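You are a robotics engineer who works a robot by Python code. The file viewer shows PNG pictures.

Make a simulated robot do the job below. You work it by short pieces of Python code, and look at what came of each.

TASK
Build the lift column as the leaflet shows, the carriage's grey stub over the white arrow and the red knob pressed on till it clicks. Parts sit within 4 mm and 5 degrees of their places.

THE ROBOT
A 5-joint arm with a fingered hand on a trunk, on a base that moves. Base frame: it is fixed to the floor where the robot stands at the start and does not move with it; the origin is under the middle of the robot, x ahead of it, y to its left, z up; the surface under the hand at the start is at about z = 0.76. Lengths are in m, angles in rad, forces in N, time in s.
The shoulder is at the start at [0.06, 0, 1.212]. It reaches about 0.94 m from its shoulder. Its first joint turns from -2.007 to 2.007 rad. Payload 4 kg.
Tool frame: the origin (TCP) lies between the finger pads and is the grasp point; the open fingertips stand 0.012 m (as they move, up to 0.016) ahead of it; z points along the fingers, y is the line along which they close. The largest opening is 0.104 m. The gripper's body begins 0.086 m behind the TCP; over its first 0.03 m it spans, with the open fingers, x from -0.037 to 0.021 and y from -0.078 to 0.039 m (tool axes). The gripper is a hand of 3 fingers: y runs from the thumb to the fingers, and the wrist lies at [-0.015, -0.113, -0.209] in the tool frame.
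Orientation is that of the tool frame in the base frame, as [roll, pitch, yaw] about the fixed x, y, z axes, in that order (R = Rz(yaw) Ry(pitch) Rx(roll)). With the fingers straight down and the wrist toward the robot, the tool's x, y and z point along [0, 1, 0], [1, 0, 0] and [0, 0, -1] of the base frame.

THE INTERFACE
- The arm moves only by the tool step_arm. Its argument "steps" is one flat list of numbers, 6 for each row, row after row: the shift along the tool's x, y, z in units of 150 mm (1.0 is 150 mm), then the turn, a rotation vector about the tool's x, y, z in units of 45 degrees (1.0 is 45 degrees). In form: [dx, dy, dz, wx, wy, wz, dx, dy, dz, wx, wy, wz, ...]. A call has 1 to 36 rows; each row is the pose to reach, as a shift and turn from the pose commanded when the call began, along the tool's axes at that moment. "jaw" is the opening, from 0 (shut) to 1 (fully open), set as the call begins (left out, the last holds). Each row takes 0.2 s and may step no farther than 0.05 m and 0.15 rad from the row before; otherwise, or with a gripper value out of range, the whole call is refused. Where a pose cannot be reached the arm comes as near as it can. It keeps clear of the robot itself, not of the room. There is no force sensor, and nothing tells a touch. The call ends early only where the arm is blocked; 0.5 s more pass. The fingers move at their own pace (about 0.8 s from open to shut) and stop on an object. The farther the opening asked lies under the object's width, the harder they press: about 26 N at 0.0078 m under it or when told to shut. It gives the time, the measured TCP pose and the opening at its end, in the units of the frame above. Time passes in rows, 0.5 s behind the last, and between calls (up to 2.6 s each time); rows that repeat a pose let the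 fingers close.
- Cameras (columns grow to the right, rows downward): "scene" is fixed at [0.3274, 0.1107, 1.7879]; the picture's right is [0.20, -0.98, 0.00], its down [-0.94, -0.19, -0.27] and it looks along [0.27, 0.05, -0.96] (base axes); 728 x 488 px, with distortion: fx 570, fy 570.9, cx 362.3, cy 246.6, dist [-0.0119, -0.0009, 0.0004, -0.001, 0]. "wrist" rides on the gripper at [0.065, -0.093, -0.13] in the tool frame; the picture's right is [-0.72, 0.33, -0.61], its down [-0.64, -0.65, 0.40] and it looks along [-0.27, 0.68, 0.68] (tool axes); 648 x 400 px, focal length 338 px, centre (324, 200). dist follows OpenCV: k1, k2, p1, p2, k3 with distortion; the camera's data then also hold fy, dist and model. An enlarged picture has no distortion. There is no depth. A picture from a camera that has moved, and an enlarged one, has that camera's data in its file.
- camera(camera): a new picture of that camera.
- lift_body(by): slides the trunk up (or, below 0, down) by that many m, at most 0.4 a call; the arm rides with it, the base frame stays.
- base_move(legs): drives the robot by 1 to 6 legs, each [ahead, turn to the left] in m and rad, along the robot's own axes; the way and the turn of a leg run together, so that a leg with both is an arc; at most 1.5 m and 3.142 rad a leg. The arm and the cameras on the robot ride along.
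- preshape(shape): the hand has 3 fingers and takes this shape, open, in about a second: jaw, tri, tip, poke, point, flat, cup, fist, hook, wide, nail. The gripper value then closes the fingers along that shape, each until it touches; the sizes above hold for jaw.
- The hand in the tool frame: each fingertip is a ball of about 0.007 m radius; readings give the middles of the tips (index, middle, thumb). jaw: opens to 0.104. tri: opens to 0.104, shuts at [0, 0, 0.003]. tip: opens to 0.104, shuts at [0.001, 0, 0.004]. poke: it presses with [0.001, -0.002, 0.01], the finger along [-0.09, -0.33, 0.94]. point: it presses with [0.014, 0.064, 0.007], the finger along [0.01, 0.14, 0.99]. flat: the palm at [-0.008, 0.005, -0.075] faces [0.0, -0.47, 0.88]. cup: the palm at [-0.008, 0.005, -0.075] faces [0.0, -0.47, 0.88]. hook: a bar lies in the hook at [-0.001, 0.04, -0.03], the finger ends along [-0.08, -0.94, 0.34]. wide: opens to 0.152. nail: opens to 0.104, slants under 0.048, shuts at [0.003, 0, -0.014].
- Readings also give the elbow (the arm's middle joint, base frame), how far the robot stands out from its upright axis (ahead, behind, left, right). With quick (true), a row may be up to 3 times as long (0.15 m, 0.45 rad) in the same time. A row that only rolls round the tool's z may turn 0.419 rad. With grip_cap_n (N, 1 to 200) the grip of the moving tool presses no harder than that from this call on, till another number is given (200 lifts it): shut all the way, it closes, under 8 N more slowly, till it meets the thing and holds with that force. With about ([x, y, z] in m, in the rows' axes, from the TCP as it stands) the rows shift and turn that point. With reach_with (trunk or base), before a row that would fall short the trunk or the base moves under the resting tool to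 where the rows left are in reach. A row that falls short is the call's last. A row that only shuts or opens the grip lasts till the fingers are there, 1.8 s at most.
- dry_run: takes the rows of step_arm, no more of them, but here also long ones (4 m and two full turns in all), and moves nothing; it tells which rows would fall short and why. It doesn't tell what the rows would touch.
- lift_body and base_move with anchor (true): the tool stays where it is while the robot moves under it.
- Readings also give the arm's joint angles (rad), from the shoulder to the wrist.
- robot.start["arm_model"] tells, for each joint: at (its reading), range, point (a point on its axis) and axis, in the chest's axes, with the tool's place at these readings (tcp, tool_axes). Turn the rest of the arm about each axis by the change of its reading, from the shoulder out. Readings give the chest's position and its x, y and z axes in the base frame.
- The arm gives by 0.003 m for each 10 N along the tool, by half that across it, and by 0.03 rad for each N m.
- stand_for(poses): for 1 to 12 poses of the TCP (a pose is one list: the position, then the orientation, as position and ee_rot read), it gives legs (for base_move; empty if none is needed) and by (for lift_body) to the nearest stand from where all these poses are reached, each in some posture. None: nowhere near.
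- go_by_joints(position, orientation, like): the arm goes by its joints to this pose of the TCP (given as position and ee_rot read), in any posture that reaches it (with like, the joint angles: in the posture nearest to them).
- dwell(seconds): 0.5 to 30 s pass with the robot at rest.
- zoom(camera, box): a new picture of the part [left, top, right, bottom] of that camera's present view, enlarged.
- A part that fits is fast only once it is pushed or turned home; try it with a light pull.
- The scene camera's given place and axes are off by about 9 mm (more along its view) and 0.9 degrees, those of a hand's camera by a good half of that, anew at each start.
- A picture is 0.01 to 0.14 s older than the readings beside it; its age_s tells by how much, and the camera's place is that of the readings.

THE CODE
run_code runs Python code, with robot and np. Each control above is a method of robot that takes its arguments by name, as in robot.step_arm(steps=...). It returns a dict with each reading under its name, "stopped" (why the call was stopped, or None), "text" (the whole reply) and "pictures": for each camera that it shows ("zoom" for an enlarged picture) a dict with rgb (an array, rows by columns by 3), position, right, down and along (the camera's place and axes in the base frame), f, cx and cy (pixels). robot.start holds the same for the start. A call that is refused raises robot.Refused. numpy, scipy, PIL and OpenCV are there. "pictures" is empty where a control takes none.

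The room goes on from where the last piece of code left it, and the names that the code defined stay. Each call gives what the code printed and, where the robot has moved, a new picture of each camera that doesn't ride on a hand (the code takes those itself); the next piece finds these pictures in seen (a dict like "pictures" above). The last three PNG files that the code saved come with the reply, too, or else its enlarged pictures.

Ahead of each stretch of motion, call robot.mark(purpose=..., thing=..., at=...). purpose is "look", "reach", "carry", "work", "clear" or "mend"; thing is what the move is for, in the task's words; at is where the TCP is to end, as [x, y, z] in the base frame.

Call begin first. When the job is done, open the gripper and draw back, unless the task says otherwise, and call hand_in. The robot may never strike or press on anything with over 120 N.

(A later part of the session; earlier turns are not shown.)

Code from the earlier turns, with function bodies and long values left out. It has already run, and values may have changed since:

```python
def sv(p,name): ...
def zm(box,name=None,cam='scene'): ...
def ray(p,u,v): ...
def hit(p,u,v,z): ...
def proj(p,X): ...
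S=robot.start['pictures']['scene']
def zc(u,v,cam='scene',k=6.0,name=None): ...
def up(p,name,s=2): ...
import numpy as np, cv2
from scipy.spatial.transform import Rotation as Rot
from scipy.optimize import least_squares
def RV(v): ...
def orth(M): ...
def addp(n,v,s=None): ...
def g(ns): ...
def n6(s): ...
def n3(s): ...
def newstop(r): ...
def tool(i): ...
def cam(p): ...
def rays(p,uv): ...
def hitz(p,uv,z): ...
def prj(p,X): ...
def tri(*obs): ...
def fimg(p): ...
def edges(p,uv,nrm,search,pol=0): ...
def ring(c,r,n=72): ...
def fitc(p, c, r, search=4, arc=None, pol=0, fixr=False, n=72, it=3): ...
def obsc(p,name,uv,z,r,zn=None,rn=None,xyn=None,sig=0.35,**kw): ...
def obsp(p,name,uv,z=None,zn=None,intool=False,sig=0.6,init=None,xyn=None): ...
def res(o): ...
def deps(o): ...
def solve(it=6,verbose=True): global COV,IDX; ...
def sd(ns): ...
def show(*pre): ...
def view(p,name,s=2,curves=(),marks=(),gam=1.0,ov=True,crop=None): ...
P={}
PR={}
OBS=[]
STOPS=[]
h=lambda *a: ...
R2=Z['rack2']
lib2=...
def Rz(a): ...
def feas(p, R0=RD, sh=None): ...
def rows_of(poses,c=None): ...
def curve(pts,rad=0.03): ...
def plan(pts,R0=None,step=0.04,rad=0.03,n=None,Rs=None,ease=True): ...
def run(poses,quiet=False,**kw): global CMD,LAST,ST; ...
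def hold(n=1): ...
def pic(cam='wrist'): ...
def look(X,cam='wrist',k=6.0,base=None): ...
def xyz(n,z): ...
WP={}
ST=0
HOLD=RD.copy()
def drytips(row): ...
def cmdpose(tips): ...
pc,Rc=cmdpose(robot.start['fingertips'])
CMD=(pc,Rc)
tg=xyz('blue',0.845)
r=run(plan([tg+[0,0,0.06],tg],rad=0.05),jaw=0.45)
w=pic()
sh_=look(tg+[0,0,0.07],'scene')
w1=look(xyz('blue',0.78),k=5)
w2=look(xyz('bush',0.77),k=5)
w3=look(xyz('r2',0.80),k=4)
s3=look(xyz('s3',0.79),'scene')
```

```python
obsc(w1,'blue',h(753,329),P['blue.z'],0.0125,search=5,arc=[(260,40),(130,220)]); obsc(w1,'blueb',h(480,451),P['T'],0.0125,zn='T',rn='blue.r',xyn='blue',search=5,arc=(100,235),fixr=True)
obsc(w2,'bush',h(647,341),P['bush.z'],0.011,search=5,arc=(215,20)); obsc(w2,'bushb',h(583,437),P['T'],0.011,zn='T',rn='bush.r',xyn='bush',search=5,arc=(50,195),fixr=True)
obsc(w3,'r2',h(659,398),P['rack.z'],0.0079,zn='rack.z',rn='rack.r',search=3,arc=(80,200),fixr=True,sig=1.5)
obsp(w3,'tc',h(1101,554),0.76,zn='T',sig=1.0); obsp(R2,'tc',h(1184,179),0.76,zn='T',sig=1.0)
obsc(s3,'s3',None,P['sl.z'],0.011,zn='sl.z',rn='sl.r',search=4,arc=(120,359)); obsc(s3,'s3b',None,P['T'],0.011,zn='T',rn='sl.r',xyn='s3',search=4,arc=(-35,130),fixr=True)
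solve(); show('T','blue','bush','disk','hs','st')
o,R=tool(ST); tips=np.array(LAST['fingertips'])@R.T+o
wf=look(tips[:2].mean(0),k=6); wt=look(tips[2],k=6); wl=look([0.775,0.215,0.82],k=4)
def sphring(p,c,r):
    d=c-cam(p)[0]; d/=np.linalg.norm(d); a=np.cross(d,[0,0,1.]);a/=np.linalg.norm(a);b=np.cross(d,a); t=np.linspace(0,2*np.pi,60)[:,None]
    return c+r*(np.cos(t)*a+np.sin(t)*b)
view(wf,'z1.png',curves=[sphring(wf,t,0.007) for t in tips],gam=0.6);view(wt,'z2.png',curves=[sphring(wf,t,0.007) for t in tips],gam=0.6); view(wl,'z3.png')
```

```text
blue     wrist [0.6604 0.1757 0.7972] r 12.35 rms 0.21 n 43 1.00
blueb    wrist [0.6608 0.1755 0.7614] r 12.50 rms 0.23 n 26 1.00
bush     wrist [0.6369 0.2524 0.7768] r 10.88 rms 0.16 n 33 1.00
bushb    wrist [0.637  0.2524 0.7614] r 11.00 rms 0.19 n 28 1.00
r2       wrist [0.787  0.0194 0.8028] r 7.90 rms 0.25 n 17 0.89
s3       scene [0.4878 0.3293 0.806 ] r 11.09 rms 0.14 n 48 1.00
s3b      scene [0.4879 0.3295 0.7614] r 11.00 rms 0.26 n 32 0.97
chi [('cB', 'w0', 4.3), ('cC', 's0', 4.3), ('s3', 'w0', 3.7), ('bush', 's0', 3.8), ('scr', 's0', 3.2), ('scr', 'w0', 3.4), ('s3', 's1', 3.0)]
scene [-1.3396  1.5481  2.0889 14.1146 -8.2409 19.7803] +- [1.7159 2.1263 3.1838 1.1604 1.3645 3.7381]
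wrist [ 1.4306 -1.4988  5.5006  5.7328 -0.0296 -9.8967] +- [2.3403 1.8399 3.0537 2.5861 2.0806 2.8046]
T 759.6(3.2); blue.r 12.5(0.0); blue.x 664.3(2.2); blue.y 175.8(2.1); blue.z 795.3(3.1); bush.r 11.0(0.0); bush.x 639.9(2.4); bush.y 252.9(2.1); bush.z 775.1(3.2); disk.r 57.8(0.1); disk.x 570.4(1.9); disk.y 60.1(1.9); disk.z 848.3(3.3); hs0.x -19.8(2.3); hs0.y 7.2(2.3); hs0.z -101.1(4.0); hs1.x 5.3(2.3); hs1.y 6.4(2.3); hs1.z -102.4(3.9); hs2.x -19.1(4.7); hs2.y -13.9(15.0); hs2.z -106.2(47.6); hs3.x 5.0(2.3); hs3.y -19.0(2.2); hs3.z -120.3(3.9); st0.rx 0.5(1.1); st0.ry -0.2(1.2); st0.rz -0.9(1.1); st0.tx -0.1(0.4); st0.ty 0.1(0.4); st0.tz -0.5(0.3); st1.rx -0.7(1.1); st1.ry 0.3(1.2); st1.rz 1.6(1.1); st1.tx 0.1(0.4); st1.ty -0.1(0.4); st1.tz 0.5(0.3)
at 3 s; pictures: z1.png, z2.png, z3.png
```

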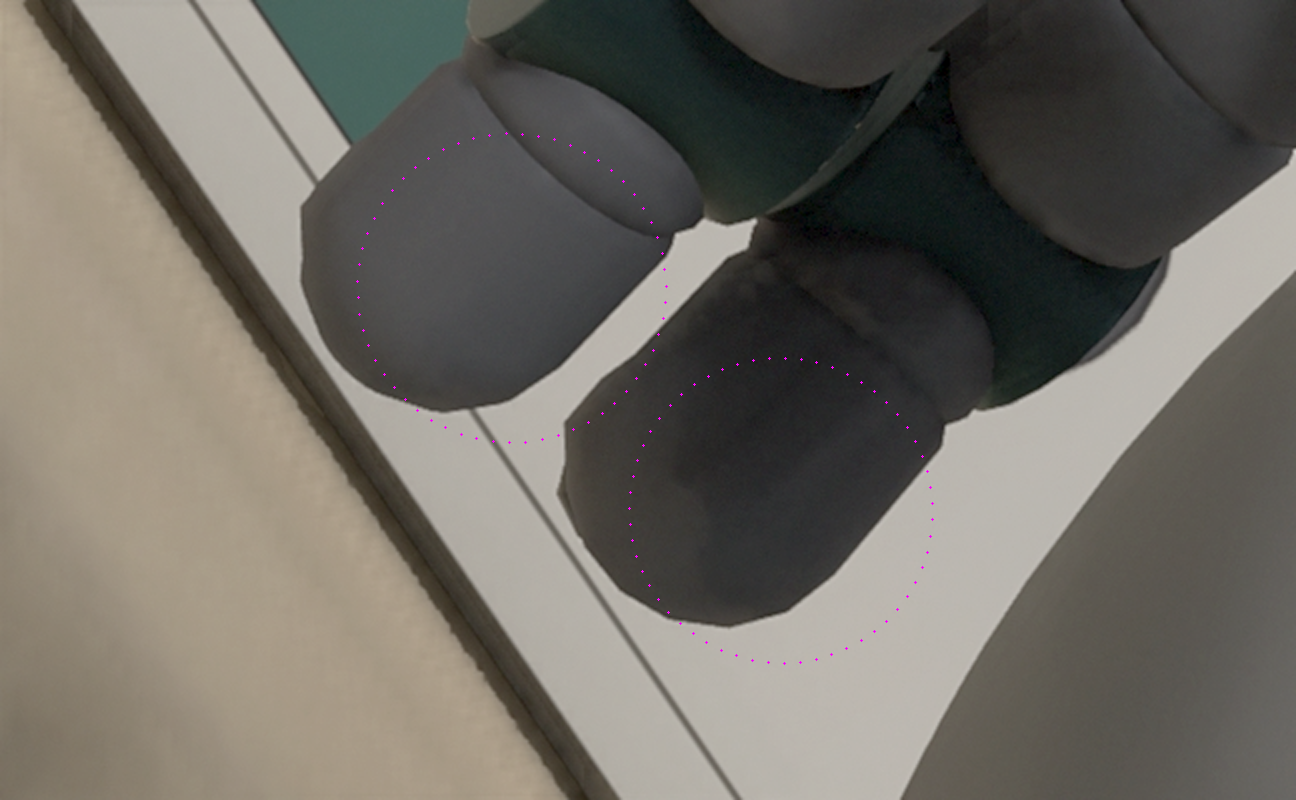

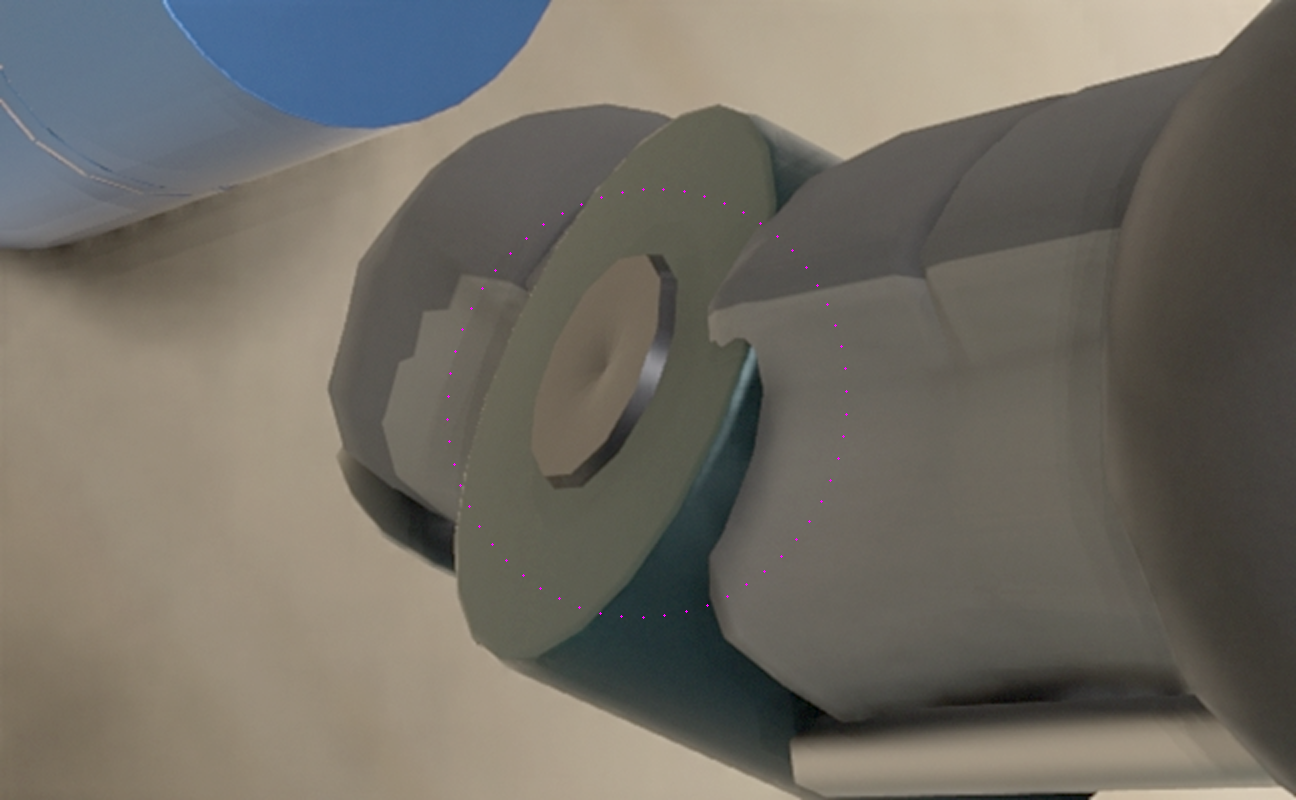

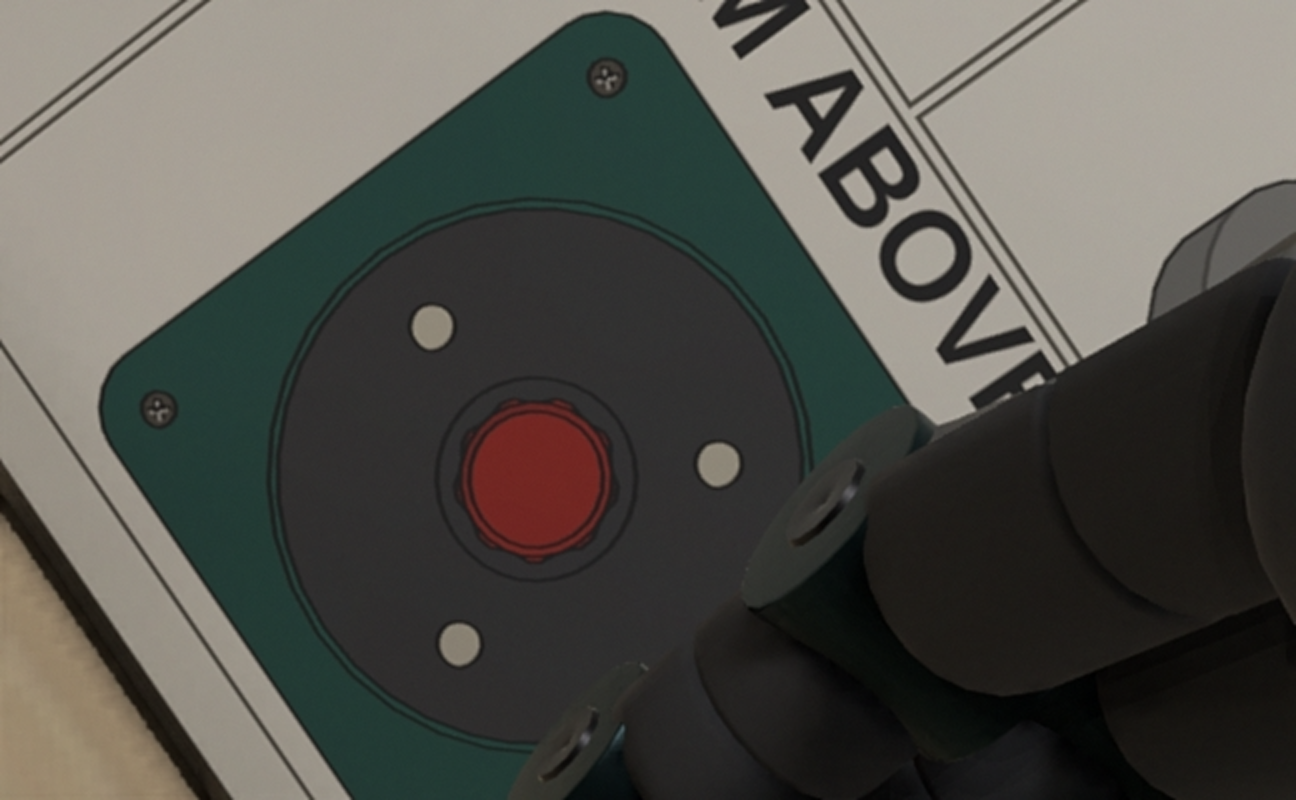

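```python
ft=np.array(LAST['fingertips'])
for p,u,t,sg in [(wf,h(456,262),ft[0],6),(wf,h(716,476),ft[1],6),(wt,h(545,330),ft[2],16)]:
    OBS.append(dict(t='h',p=p,pts=u,n=[float(x) for x in t],sig=sg,name='tip'))
def blob(p,uv,rad=14,pol=1):
    im=p['rgb'].astype(float).mean(2)*pol; u,v=uv
    for k in range(3):
        yy,xx=np.mgrid[:im.shape[0],:im.shape[1]]+0.5; m=(xx-u)**2+(yy-v)**2<rad**2
        lo,hi=np.percentile(im[m],[15,92]); w=np.clip((im-lo)/(hi-lo)*3-1,0,1)*m; u,v=(w*xx).sum()/w.sum(),(w*yy).sum()/w.sum()
    return np.array([u,v])
for nm,us,uw in [('LA',h(492,29),h(432,327)),('LC',h(649,151),h(460,644))]:
    a_,b_=blob(sh_,us,10),blob(wl,uw,15); X,e=tri((sh_,a_),(wl,b_)); print(a_,b_,X,e)
    obsp(sh_,nm,a_,init=X,sig=0.3); obsp(wl,nm,b_,sig=0.3)
solve(); show('T','blue','bush','disk','hs','st','rack')
```

```text
[246.2795  14.7544] [216.1621 163.579 ] [0.7758 0.2339 0.8038] [3.959390583244942e-05, 3.959390583240622e-05]
[324.3279  75.5109] [229.8342 322.1326] [0.7657 0.2071 0.7901] [3.3984450774830825e-05, 3.398445077480429e-05]
chi [('cB', 'w0', 4.2), ('cC', 's0', 4.3), ('s3', 'w0', 3.8), ('bush', 's0', 3.7), ('scr', 's0', 3.3), ('scr', 'w0', 3.4), ('s3', 's1', 3.0)]
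scene [ 0.5893  1.1095  0.6645 14.0474 -7.6323 21.9176] +- [1.0327 1.4833 1.9319 1.1525 1.0955 2.5911]
wrist [ 4.1084 -0.4563  4.67    4.5106  0.7101 -8.516 ] +- [0.4503 0.4846 2.1728 1.9563 1.7416 2.1086]
T 761.5(1.7); blue.r 12.5(0.0); blue.x 664.7(1.5); blue.y 173.1(0.6); blue.z 797.1(1.7); bush.r 11.0(0.0); bush.x 640.4(1.6); bush.y 250.3(0.5); bush.z 776.9(1.7); disk.r 57.8(0.1); disk.x 570.6(1.3); disk.y 57.7(0.5); disk.z 849.8(2.0); hs0.x -22.3(0.9); hs0.y 6.4(1.7); hs0.z -103.5(3.0); hs1.x 2.8(0.9); hs1.y 5.7(1.7); hs1.z -104.8(2.9); hs2.x -21.3(4.2); hs2.y -13.9(14.9); hs2.z -106.0(47.6); hs3.x 2.5(0.8); hs3.y -19.8(1.7); hs3.z -122.7(2.9); rack.r 7.9(0.1); rack.z 803.3(1.7); st0.rx 0.6(1.1); st0.ry 0.0(1.1); st0.rz -1.1(1.1); st0.tx -0.3(0.3); st0.ty 0.2(0.4); st0.tz -0.6(0.3); st1.rx -0.7(1.1); st1.ry 0.2(1.1); st1.rz 1.5(1.1); st1.tx 0.3(0.3); st1.ty -0.2(0.4); st1.tz 0.6(0.3)
at 3 s; pictures: none, as the robot has not moved
```

```python
def tcp_for(X,off,R0=None):
    R0=HOLD if R0 is None else R0; p=np.array(X,float)
    for k in range(4): p=np.array(X)-feas(p,R0)@np.asarray(off)
    return p
GC=np.array([-0.0025,0.0005,0])
tg=tcp_for(xyz('blue',0.784),GC)
run(plan([tg+[0,0,0.03],tg],step=0.025))
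w1=look(xyz('blue',0.785),k=4)
r=run(hold(2),jaw=0.0); print(r['fingertips'])
w2=look(xyz('blue',0.785),k=4)
cv=[ring(xyz('blue',z),0.0125) for z in ('T','blue.z')]
view(w1,'z1.png',curves=cv,gam=0.7);view(w2,'z2.png',curves=cv,gam=0.7)
```

```text
st 2 t 4.1 pos [0.6656 0.1755 0.7844] err mm [2.0707 0.1157 0.4   ] rot mrad [ 0.1512 -0.573  -1.5772] w 0.0473 stopped None
st 3 t 6.2 pos [0.6655 0.1755 0.7844] err mm [1.9707 0.1157 0.4   ] rot mrad [ 0.1512 -0.573  -1.5772] w 0.0187 stopped None
[[0.0059, 0.0147, 0.004], [-0.0111, 0.0139, 0.0029], [0.0007, -0.0177, 0.0032]]
at 6 s; pictures: scene, z1.png, z2.png
```

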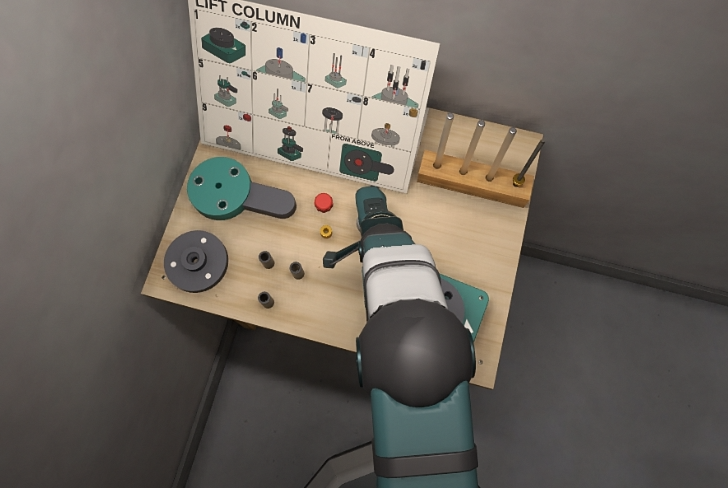

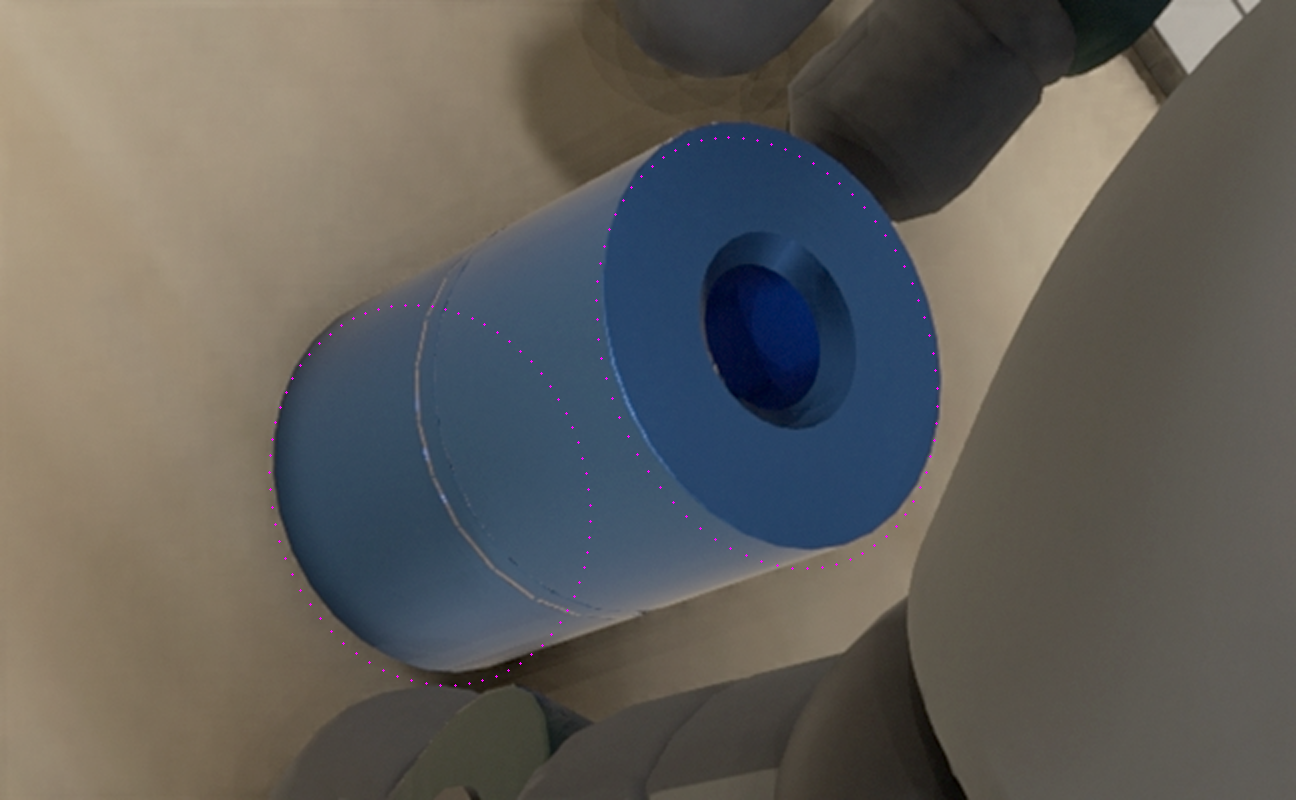

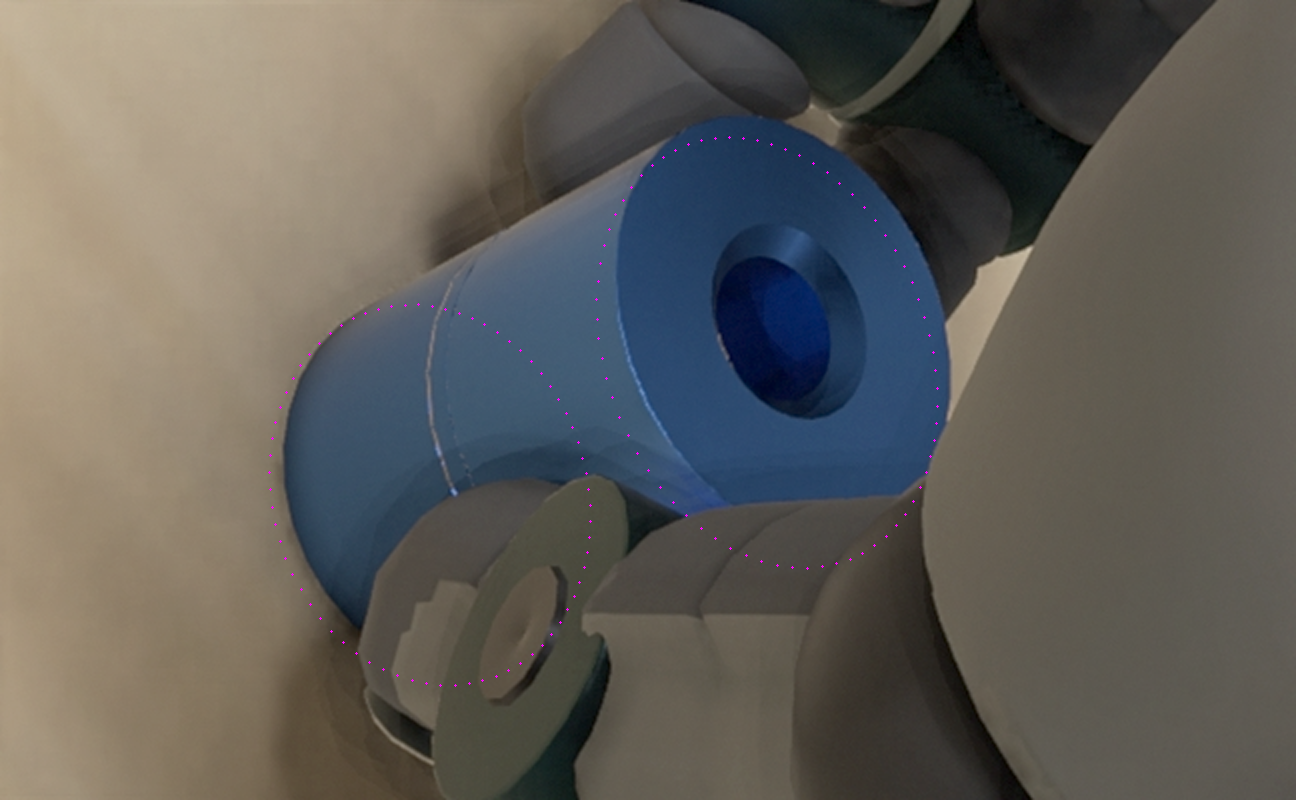

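```python
STOPS[0]['cmd']=(pc,Rc)
def stopprior(i,sc=0.0004,sr=0.0009,sca=0.0015,sra=0.0012):
    s=STOPS[i]; dp=s['cmd'][0]-s['p']; dr=Rot.from_matrix(s['cmd'][1]@s['R'].T).as_rotvec()
    for k,n in enumerate(n6('st%d'%i)):
        a,b,d=(sc,sr,dp[k]) if k<3 else (sca,sra,dr[k-3]); w=1/a**2+1/b**2
        PR[n]=(d/a**2/w,w**-.5); P[n]=PR[n][0]
_ns=newstop
lib2=lib2.replace("STOPS[ST]['cmd']=CMD","STOPS[ST]['cmd']=CMD; stopprior(ST)"); exec(lib2)
for i in range(len(STOPS)): stopprior(i)
w1['stop']=2
obsc(w1,'blue',h(773,335),P['blue.z'],0.0125,search=5,arc=[(260,80),(130,220)]); obsc(w1,'blueb',h(432,485),P['T'],0.0125,zn='T',rn='blue.r',xyn='blue',search=5,arc=(130,235),fixr=True)
solve(); show('T','blue','disk')
for i in range(3): print(i,(tool(i)[0]-STOPS[i]['cmd'][0])*1e3,(tool(i)[0]-STOPS[i]['p'])*1e3,Rot.from_matrix(tool(i)[1]@STOPS[i]['cmd'][1].T).as_rotvec()*1e3)
blue_drop=CMD[0][2]-P['T']; print(blue_drop)
tg=tcp_for(xyz('disk',P['pin.z']+0.012+blue_drop),GC)
robot.mark(purpose='carry',thing='blue coupler',at=[float(x) for x in tg-[0,0,0.026]])
r=run(plan([[CMD[0][0],CMD[0][1],tg[2]+0.012],tg+[0,0,0.012],tg],rad=[0.035,0.012])); print(r['fingertips'])
w=pic(); up(w,'w.png')
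w1=look(CMD[0]+[0,0,-0.014],k=3.3); view(w1,'z1.png',gam=0.7,curves=[ring(xyz('disk','disk.z'),0.004),ring(xyz('disk','pin.z'),0.0027)])
```

```text
blue     wrist [0.6638 0.1735 0.7971] r 12.39 rms 0.54 n 51 1.00
blueb    wrist [0.6636 0.1735 0.7615] r 12.50 rms 0.15 n 19 1.00
chi [('cB', 'w0', 4.2), ('cC', 's0', 4.3), ('s3', 'w0', 3.8), ('bush', 's0', 3.2), ('bush', 'w0', 3.1), ('scr', 's0', 3.3), ('scr', 'w0', 3.5), ('s3', 's1', 3.1), ('blue', 'w2', 4.3)]
scene [-0.2051  0.3294  3.3468 13.7621 -7.0256 26.0023] +- [0.9747 1.4318 1.824  1.1226 1.0368 2.3861]
wrist [ 3.8692 -0.7495  6.719   2.4967  2.2047 -6.032 ] +- [0.4181 0.4336 2.0881 1.6329 1.5119 1.8468]
T 760.0(1.6); blue.r 12.4(0.0); blue.x 665.4(1.4); blue.y 173.2(0.5); blue.z 795.8(1.6); disk.r 57.8(0.1); disk.x 571.3(1.2); disk.y 58.2(0.5); disk.z 847.2(1.9)
0 [-0.8495  0.3169 -0.5673] [ 0.175   0.5829 -0.9257] [-0.2998  0.3181 -0.0241]
1 [ 0.3622 -0.1193  0.7442] [-0.2295 -0.0149  0.4442] [-0.1225  0.6373  1.0068]
2 [ 0.7568 -0.2413  0.0009] [-1.3139 -0.357  -0.3991] [-0.31   -1.7207 -0.9582]
0.024025459096910562
st 4 t 8.5 pos [0.5703 0.06   0.8967] err mm [-0.2811 -0.6372  0.1025] rot mrad [ 1.3137 -3.4902 -0.6336] w 0.0167 stopped None
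[[0.0064, 0.0142, 0.0036], [-0.0116, 0.0133, 0.0032], [-0.0007, -0.0169, 0.0024]]
at 8 s; pictures: scene, w.png, z1.png
```

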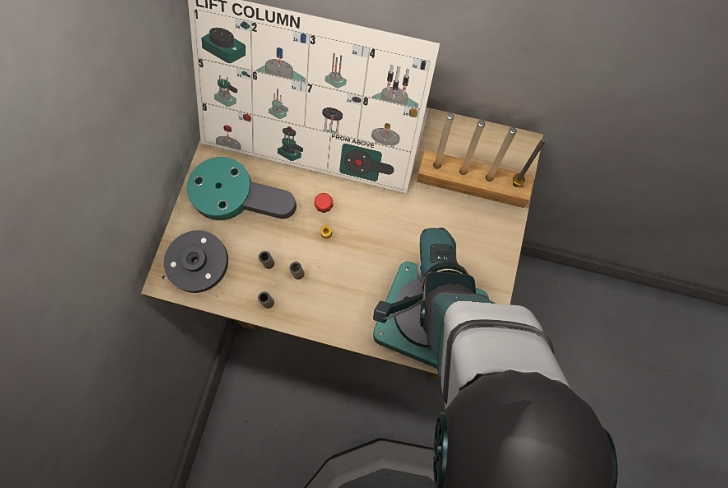

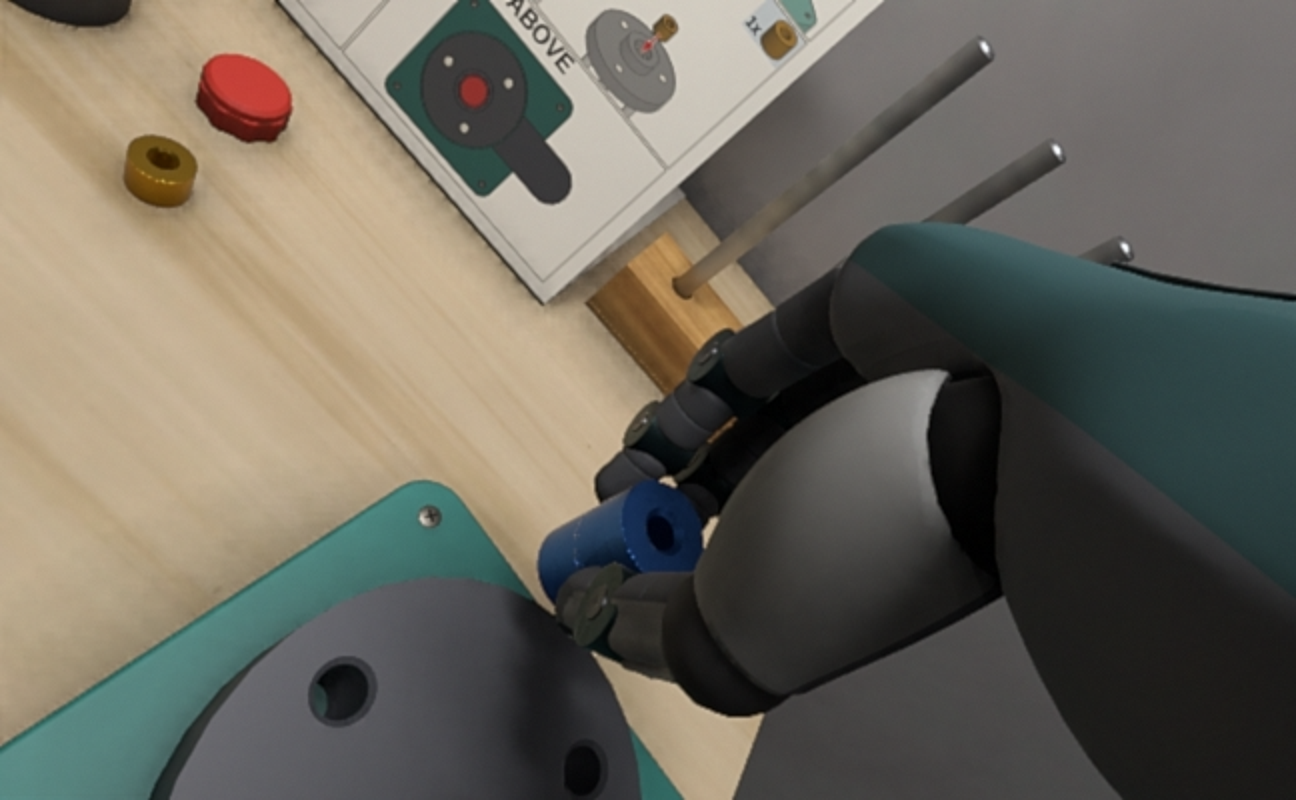

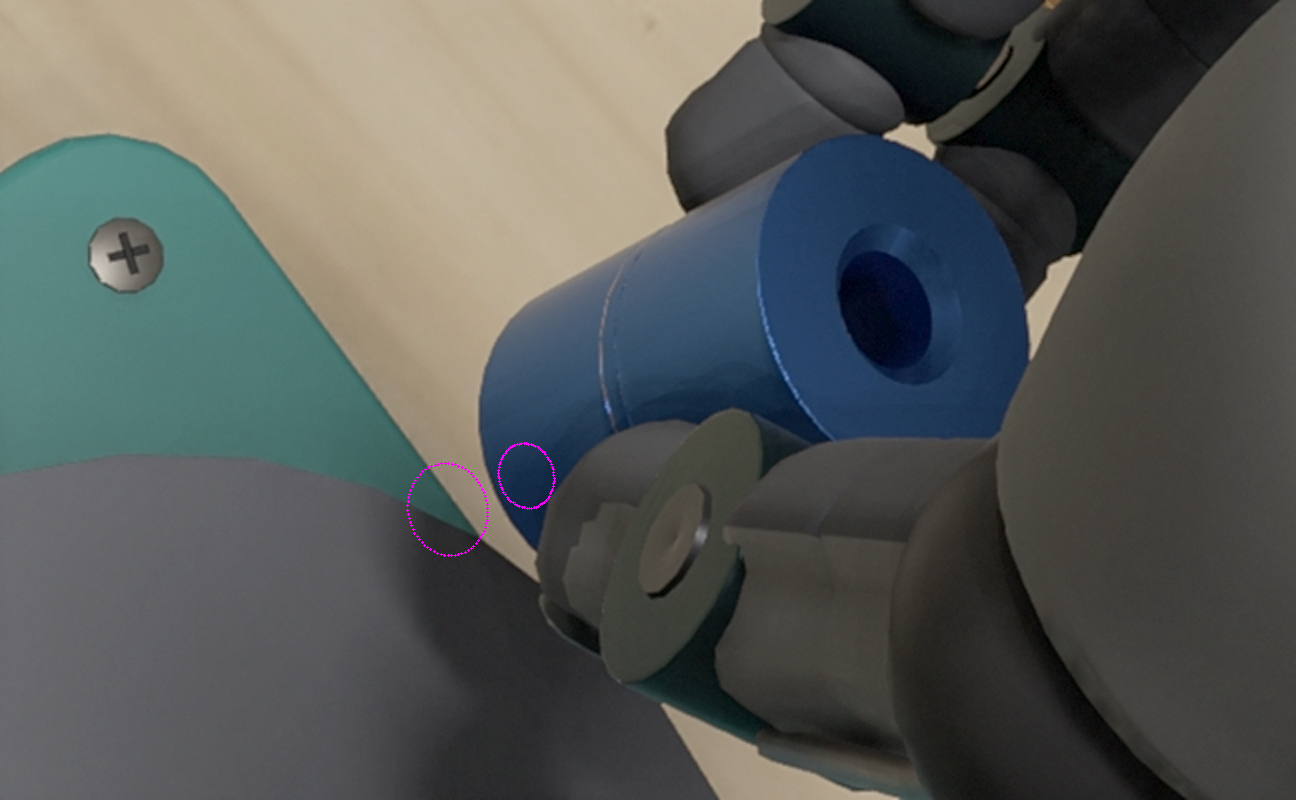

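```python
def zcp(u,v,cam='wrist',k=6):
    p=zc(u,v,cam,k); p['cam']=cam;p['stop']=ST; return p
sb=zcp(415,310,'scene',5); wb1=zcp(172,345,k=5); wb2=zcp(290,375,k=5)
up(sb,'z1.png');up(wb1,'z2.png');up(wb2,'z3.png')
print(hitz(wb1,np.array([324,200.]),P['disk.z']),hitz(WP,h(342,691),P['disk.z']),hitz(WP,h(584,771),P['disk.z']),hitz(WP,h(429,516),P['green.z']))
```

```text
[0.5227 0.0831 0.8472] [0.5223 0.0834 0.8472] [0.5431 0.0167 0.8472] [0.587  0.0908 0.812 ]
at 8 s; pictures: z1.png, z2.png, z3.png
```

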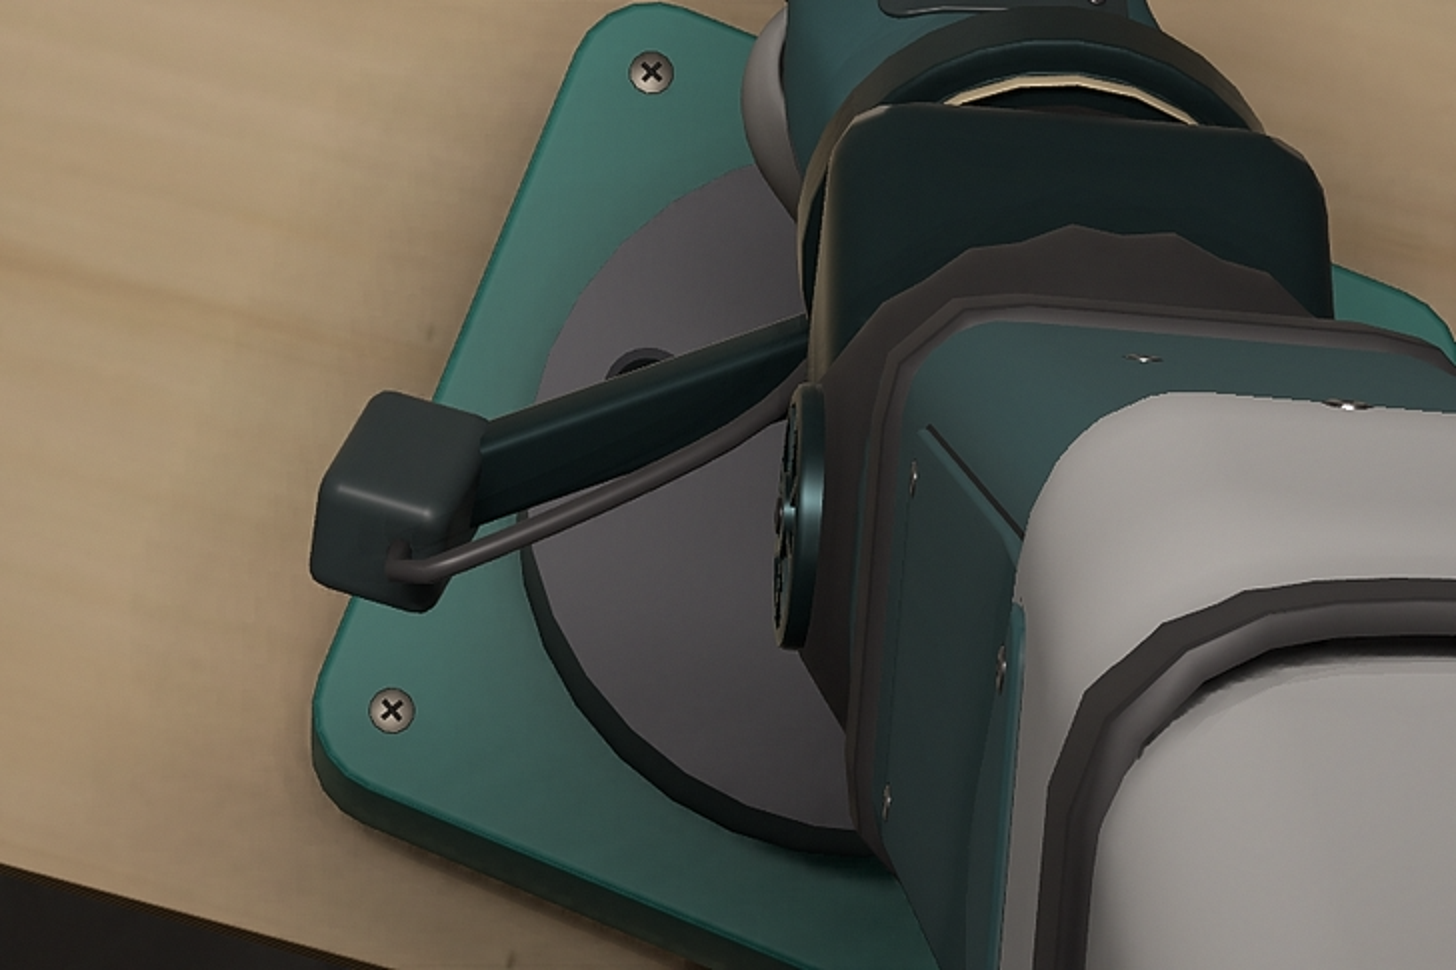

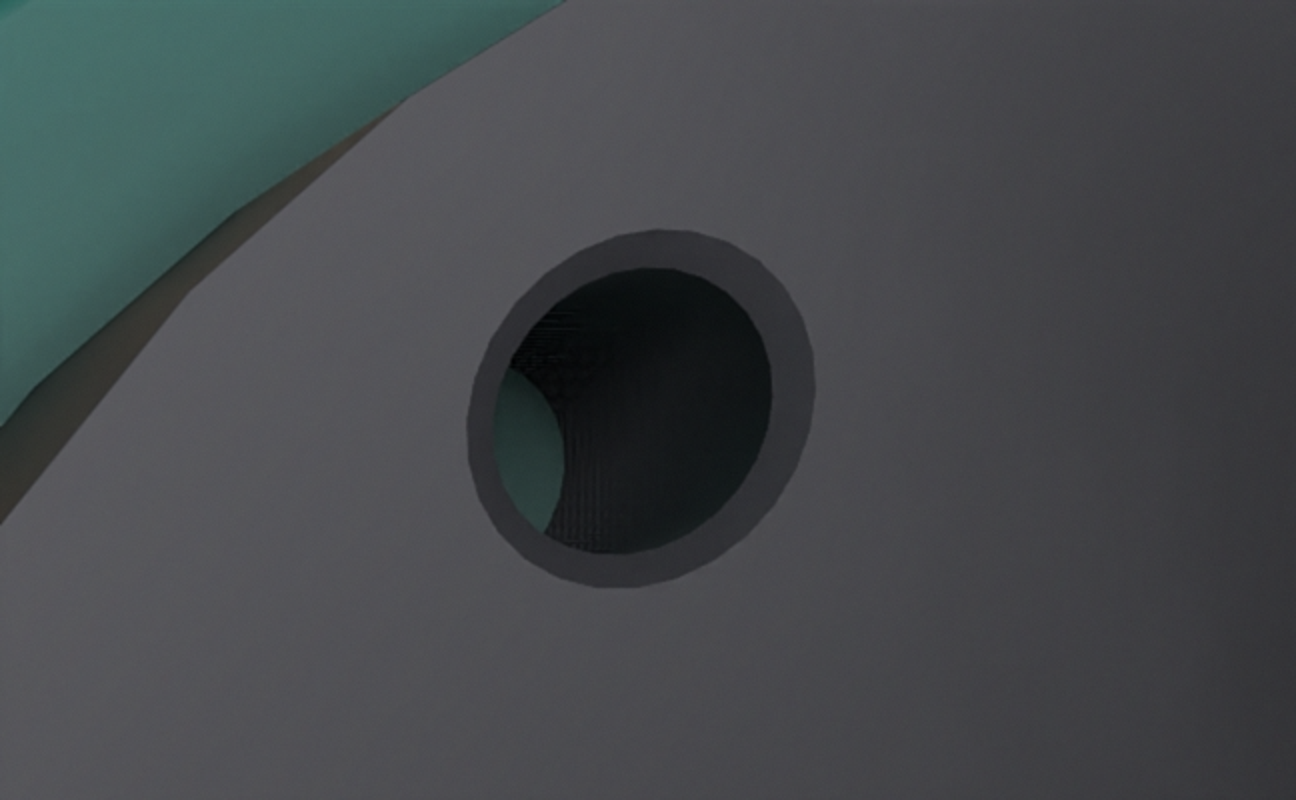

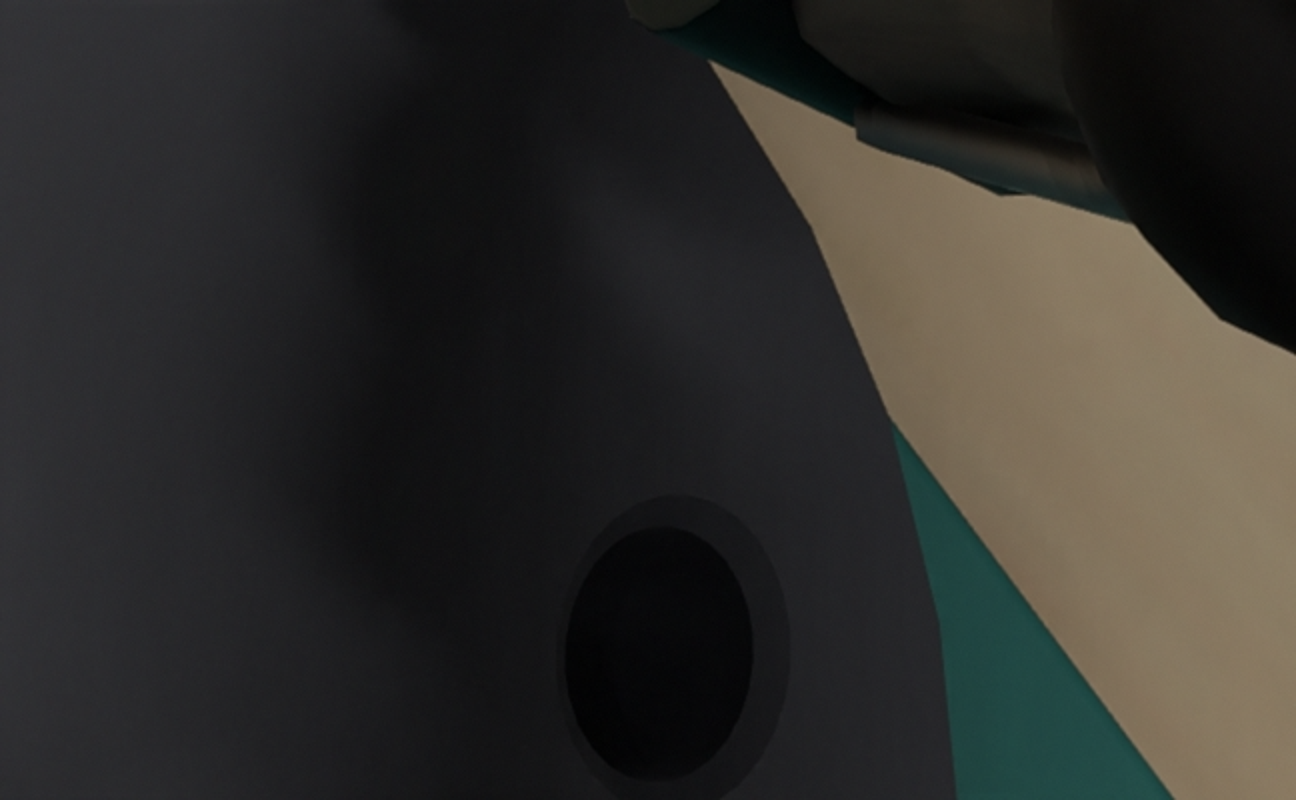

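```python
lib3=r'''
def frame(ax):
    ax=ax/np.linalg.norm(ax); a=np.cross([0,1.,0],ax); a/=np.linalg.norm(a); return a,np.cross(ax,a),ax
def cylpts(o,c,ax,prims):
    # c: origin, ax: upward axis; prims: (kind,h,r[,h2]); gives points and 3D tangents
    a,b,ax=frame(ax); X=[];T=[];K=[]
    v=o-c; ph=np.arctan2(v@b,v@a); dist=np.hypot(v@a,v@b)
    for k,q in enumerate(prims):
        r=q[2]; al=np.arccos(min(r/dist,1))
        if q[0]=='side':
            hs=np.linspace(q[1],q[3],q[4] if len(q)>4 else 16)
            for s in (-1,1):
                for hh in hs: X.append(c+ax*hh+r*(np.cos(ph+s*al)*a+np.sin(ph+s*al)*b)); T.append(ax*s); K.append(k)
        else:
            n=q[3] if len(q)>3 else 30
            t={'full':np.linspace(0,2*np.pi,n,endpoint=False),'near':np.linspace(-al+.15,al-.15,n),'far':np.linspace(al+.15,2*np.pi-al-.15,n)}[q[0]]+ph
            for tt in t: X.append(c+ax*q[1]+r*(np.cos(tt)*a+np.sin(tt)*b)); T.append(-np.sin(tt)*a+np.cos(tt)*b); K.append(k)
    return np.array(X),np.array(T),np.array(K)
def uvn(p,X,T):
    uv=prj(p,X); t=prj(p,X+T*1e-4)-uv; t/=np.linalg.norm(t,axis=1)[:,None]; return uv,np.stack([t[:,1],-t[:,0]],1)
def fitmodel(ps,fn,x0,prior=None,searches=(10,5,3,2),bad=None,sig=0.5):
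    # fn(x,p)-> points,tangents ; prior(x)-> residuals ; bad: per picture, polygons (shown at 2x) to leave out
    x=np.array(x0,float)
    for se in searches:
        M=[]
        for i,p in enumerate(ps):
            X,T=fn(x,p)[:2]; uv,nr=uvn(p,X,T); H,W=p['rgb'].shape[:2]
            pts,ok=edges(p,uv,nr,se); ok&=((X-cam(p)[0])@cam(p)[1][:,2]>0.01)
            for poly in (bad[i] if bad else []):
                c=np.array(poly,np.float32)/2; ok&=np.array([cv2.pointPolygonTest(c,(float(u),float(v)),False)<0 for u,v in uv])
            M.append((pts,nr,ok))
        def f(x,pr=True):
            out=[((prj(p,fn(x,p)[0])-pts)*nr).sum(1)[ok]/sig for p,(pts,nr,ok) in zip(ps,M)]
            e=np.concatenate(out)
            if not pr: return out
            fs=max(1,se/3); e=np.sign(e)*fs*np.sqrt(np.log1p((e/fs)**2))
            return np.r_[e,prior(x)] if prior else e
        s=least_squares(f,x,x_scale=1e-3,diff_step=None); x=s.x
    E=f(x,False)
    for p,(pts,nr,ok),e in zip(ps,M,E): p['ov']=[pts[ok][np.abs(e)<2]]
    e=np.concatenate(E); C=np.linalg.inv(s.jac.T@s.jac+np.eye(len(x))*1e-3)
    print('fit: n',len(e),'inl',int((np.abs(e)<2).sum()),'rms px %.2f'%(sig*np.sqrt(np.mean(e[np.abs(e)<2]**2))),'sd',np.sqrt(np.diag(C))*1e3)
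    return x
def axv(x): v=np.array([x[3],x[4],1.]); return v/np.linalg.norm(v)
def fitcyl(ps,c0,prims,ax0=(0,0),sp=(0.003,0.003,0.003,0.05,0.05),extra=None,**kw):
    x0=np.r_[c0,ax0]; fn=lambda x,p:cylpts(cam(p)[0],x[:3],axv(x),prims)
    pr=lambda x:np.r_[(x-x0)/np.array(sp),extra(x) if extra else []]
    x=fitmodel(ps,fn,x0,pr,**kw); return x[:3],axv(x),[fn(x,p)[0] for p in ps]
def intool(X,i=None):
    o,R=tool(ST if i is None else i); return R.T@(np.asarray(X)-o)
'''
open('lib3.py','w').write(lib3); exec(lib3)
obsc(wb1,'HA',h(642,408),P['disk.z'],0.0077,zn='disk.z',rn='ho.r',search=4)
obsc(wb2,'HB',h(673,655),P['disk.z'],0.0077,zn='disk.z',rn='ho.r',search=3,arc=(230,60),fixr=True)
obsc(sb,'GA',h(651,73),P['green.z'],0.0039,zn='green.z',rn='scr.r',search=2,sig=0.7); obsc(sb,'GC',h(391,710),P['green.z'],0.0039,zn='green.z',rn='scr.r',search=2,sig=0.7)
obsc(w1,'GA',h(126,255),P['green.z'],0.0039,zn='green.z',rn='scr.r',search=3,sig=1.0)
addp('D.x',0.514);addp('D.y',0.044);addp('D.th',0.0,0.1)
addp('HC.x',0.476);addp('HC.y',0.032)
def rigid(new,old):
    OBS.append(dict(t='f',p=None,name='rig'+new,sig=0.00008,n=[new+'.x',new+'.y',old+'.x',old+'.y','D.x','D.y','disk.x','disk.y','D.th'],fn=lambda v:v[0:2]-v[4:6]-Rz(v[8])[:2,:2]@(v[2:4]-v[6:8])))
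for a_,b_ in [('HA','hA'),('HB','hB'),('HC','hC'),('GA','gA'),('GC','gC')]: rigid(a_,b_)
wl=look(g(n3('LA')),k=4); wr=look(xyz('r1','rack.z'),k=5); wtop=look(xyz('r2','rod.z')+[0,0.02,0],k=3); wbu=look(xyz('bush',0.77),k=5); shh=look(CMD[0]+[0,0,0.1],'scene')
for nm in ('LA','LC'): obsp(wl,nm,blob(wl,prj(wl,g(n3(nm))),14),sig=0.3)
obsc(wbu,'bush',None,P['bush.z'],0.011,search=6,arc=(215,20)); obsc(wbu,'bushb',None,P['T'],0.011,zn='T',rn='bush.r',xyn='bush',search=6,arc=(30,170),fixr=True)
solve(); show('T','D','H','disk','green','pin')
view(wr,'z1.png',curves=[ring(xyz('r1','rack.z'),P['rack.r'])]); view(wtop,'z2.png',marks=[xyz(n,'rod.z') for n in ('r1','r2','r3')])
o,R=tool(ST); view(shh,'z3.png',marks=[o+R@g(n3('hs%d'%i)) for i in (0,1,3)])
```

```text
HA       wrist [0.5225 0.0831 0.8472] r 7.73 rms 0.18 n 72 1.00
HB       wrist [0.5436 0.0163 0.8472] r 7.70 rms 0.21 n 38 1.00
GA       scene [0.5863 0.0904 0.812 ] r 3.76 rms 0.41 n 69 0.96
GC       scene [0.4673 0.1167 0.812 ] r 3.70 rms 0.37 n 63 0.88
GA       wrist [0.5874 0.0904 0.812 ] r 3.83 rms 0.45 n 68 0.94
bush     wrist [0.6427 0.2514 0.7754] r 10.96 rms 0.15 n 31 1.00
bushb    wrist [0.6426 0.2512 0.76  ] r 11.00 rms 0.15 n 24 1.00
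chi [('cB', 'w0', 4.2), ('cC', 's0', 4.3), ('s3', 'w0', 3.8), ('bush', 's0', 3.4), ('scr', 's0', 3.2), ('scr', 'w0', 3.9), ('s3', 's1', 3.1), ('blue', 'w2', 4.3)]
scene [-0.2631 -0.0927  3.4698 13.7752 -6.7614 25.873 ] +- [0.8978 1.2745 1.3376 1.0193 0.8765 1.7288]
wrist [ 3.8342 -0.6738  7.3975  2.4381  2.4732 -6.5711] +- [0.3932 0.4139 1.526  1.3185 1.1278 1.3804]
D.th 1.7(1.5); D.x 513.6(1.0); D.y 43.9(0.5); HA.x 522.3(1.0); HA.y 82.9(0.5); HB.x 543.2(0.9); HB.y 16.9(0.5); HC.x 475.6(0.9); HC.y 31.8(0.5); T 759.6(1.3); disk.r 57.7(0.1); disk.x 571.6(1.0); disk.y 58.1(0.5); disk.z 848.0(1.2); green.z 813.0(1.4); pin.r 2.7(0.0); pin.z 861.4(1.3)
at 8 s; pictures: z1.png, z2.png, z3.png
```

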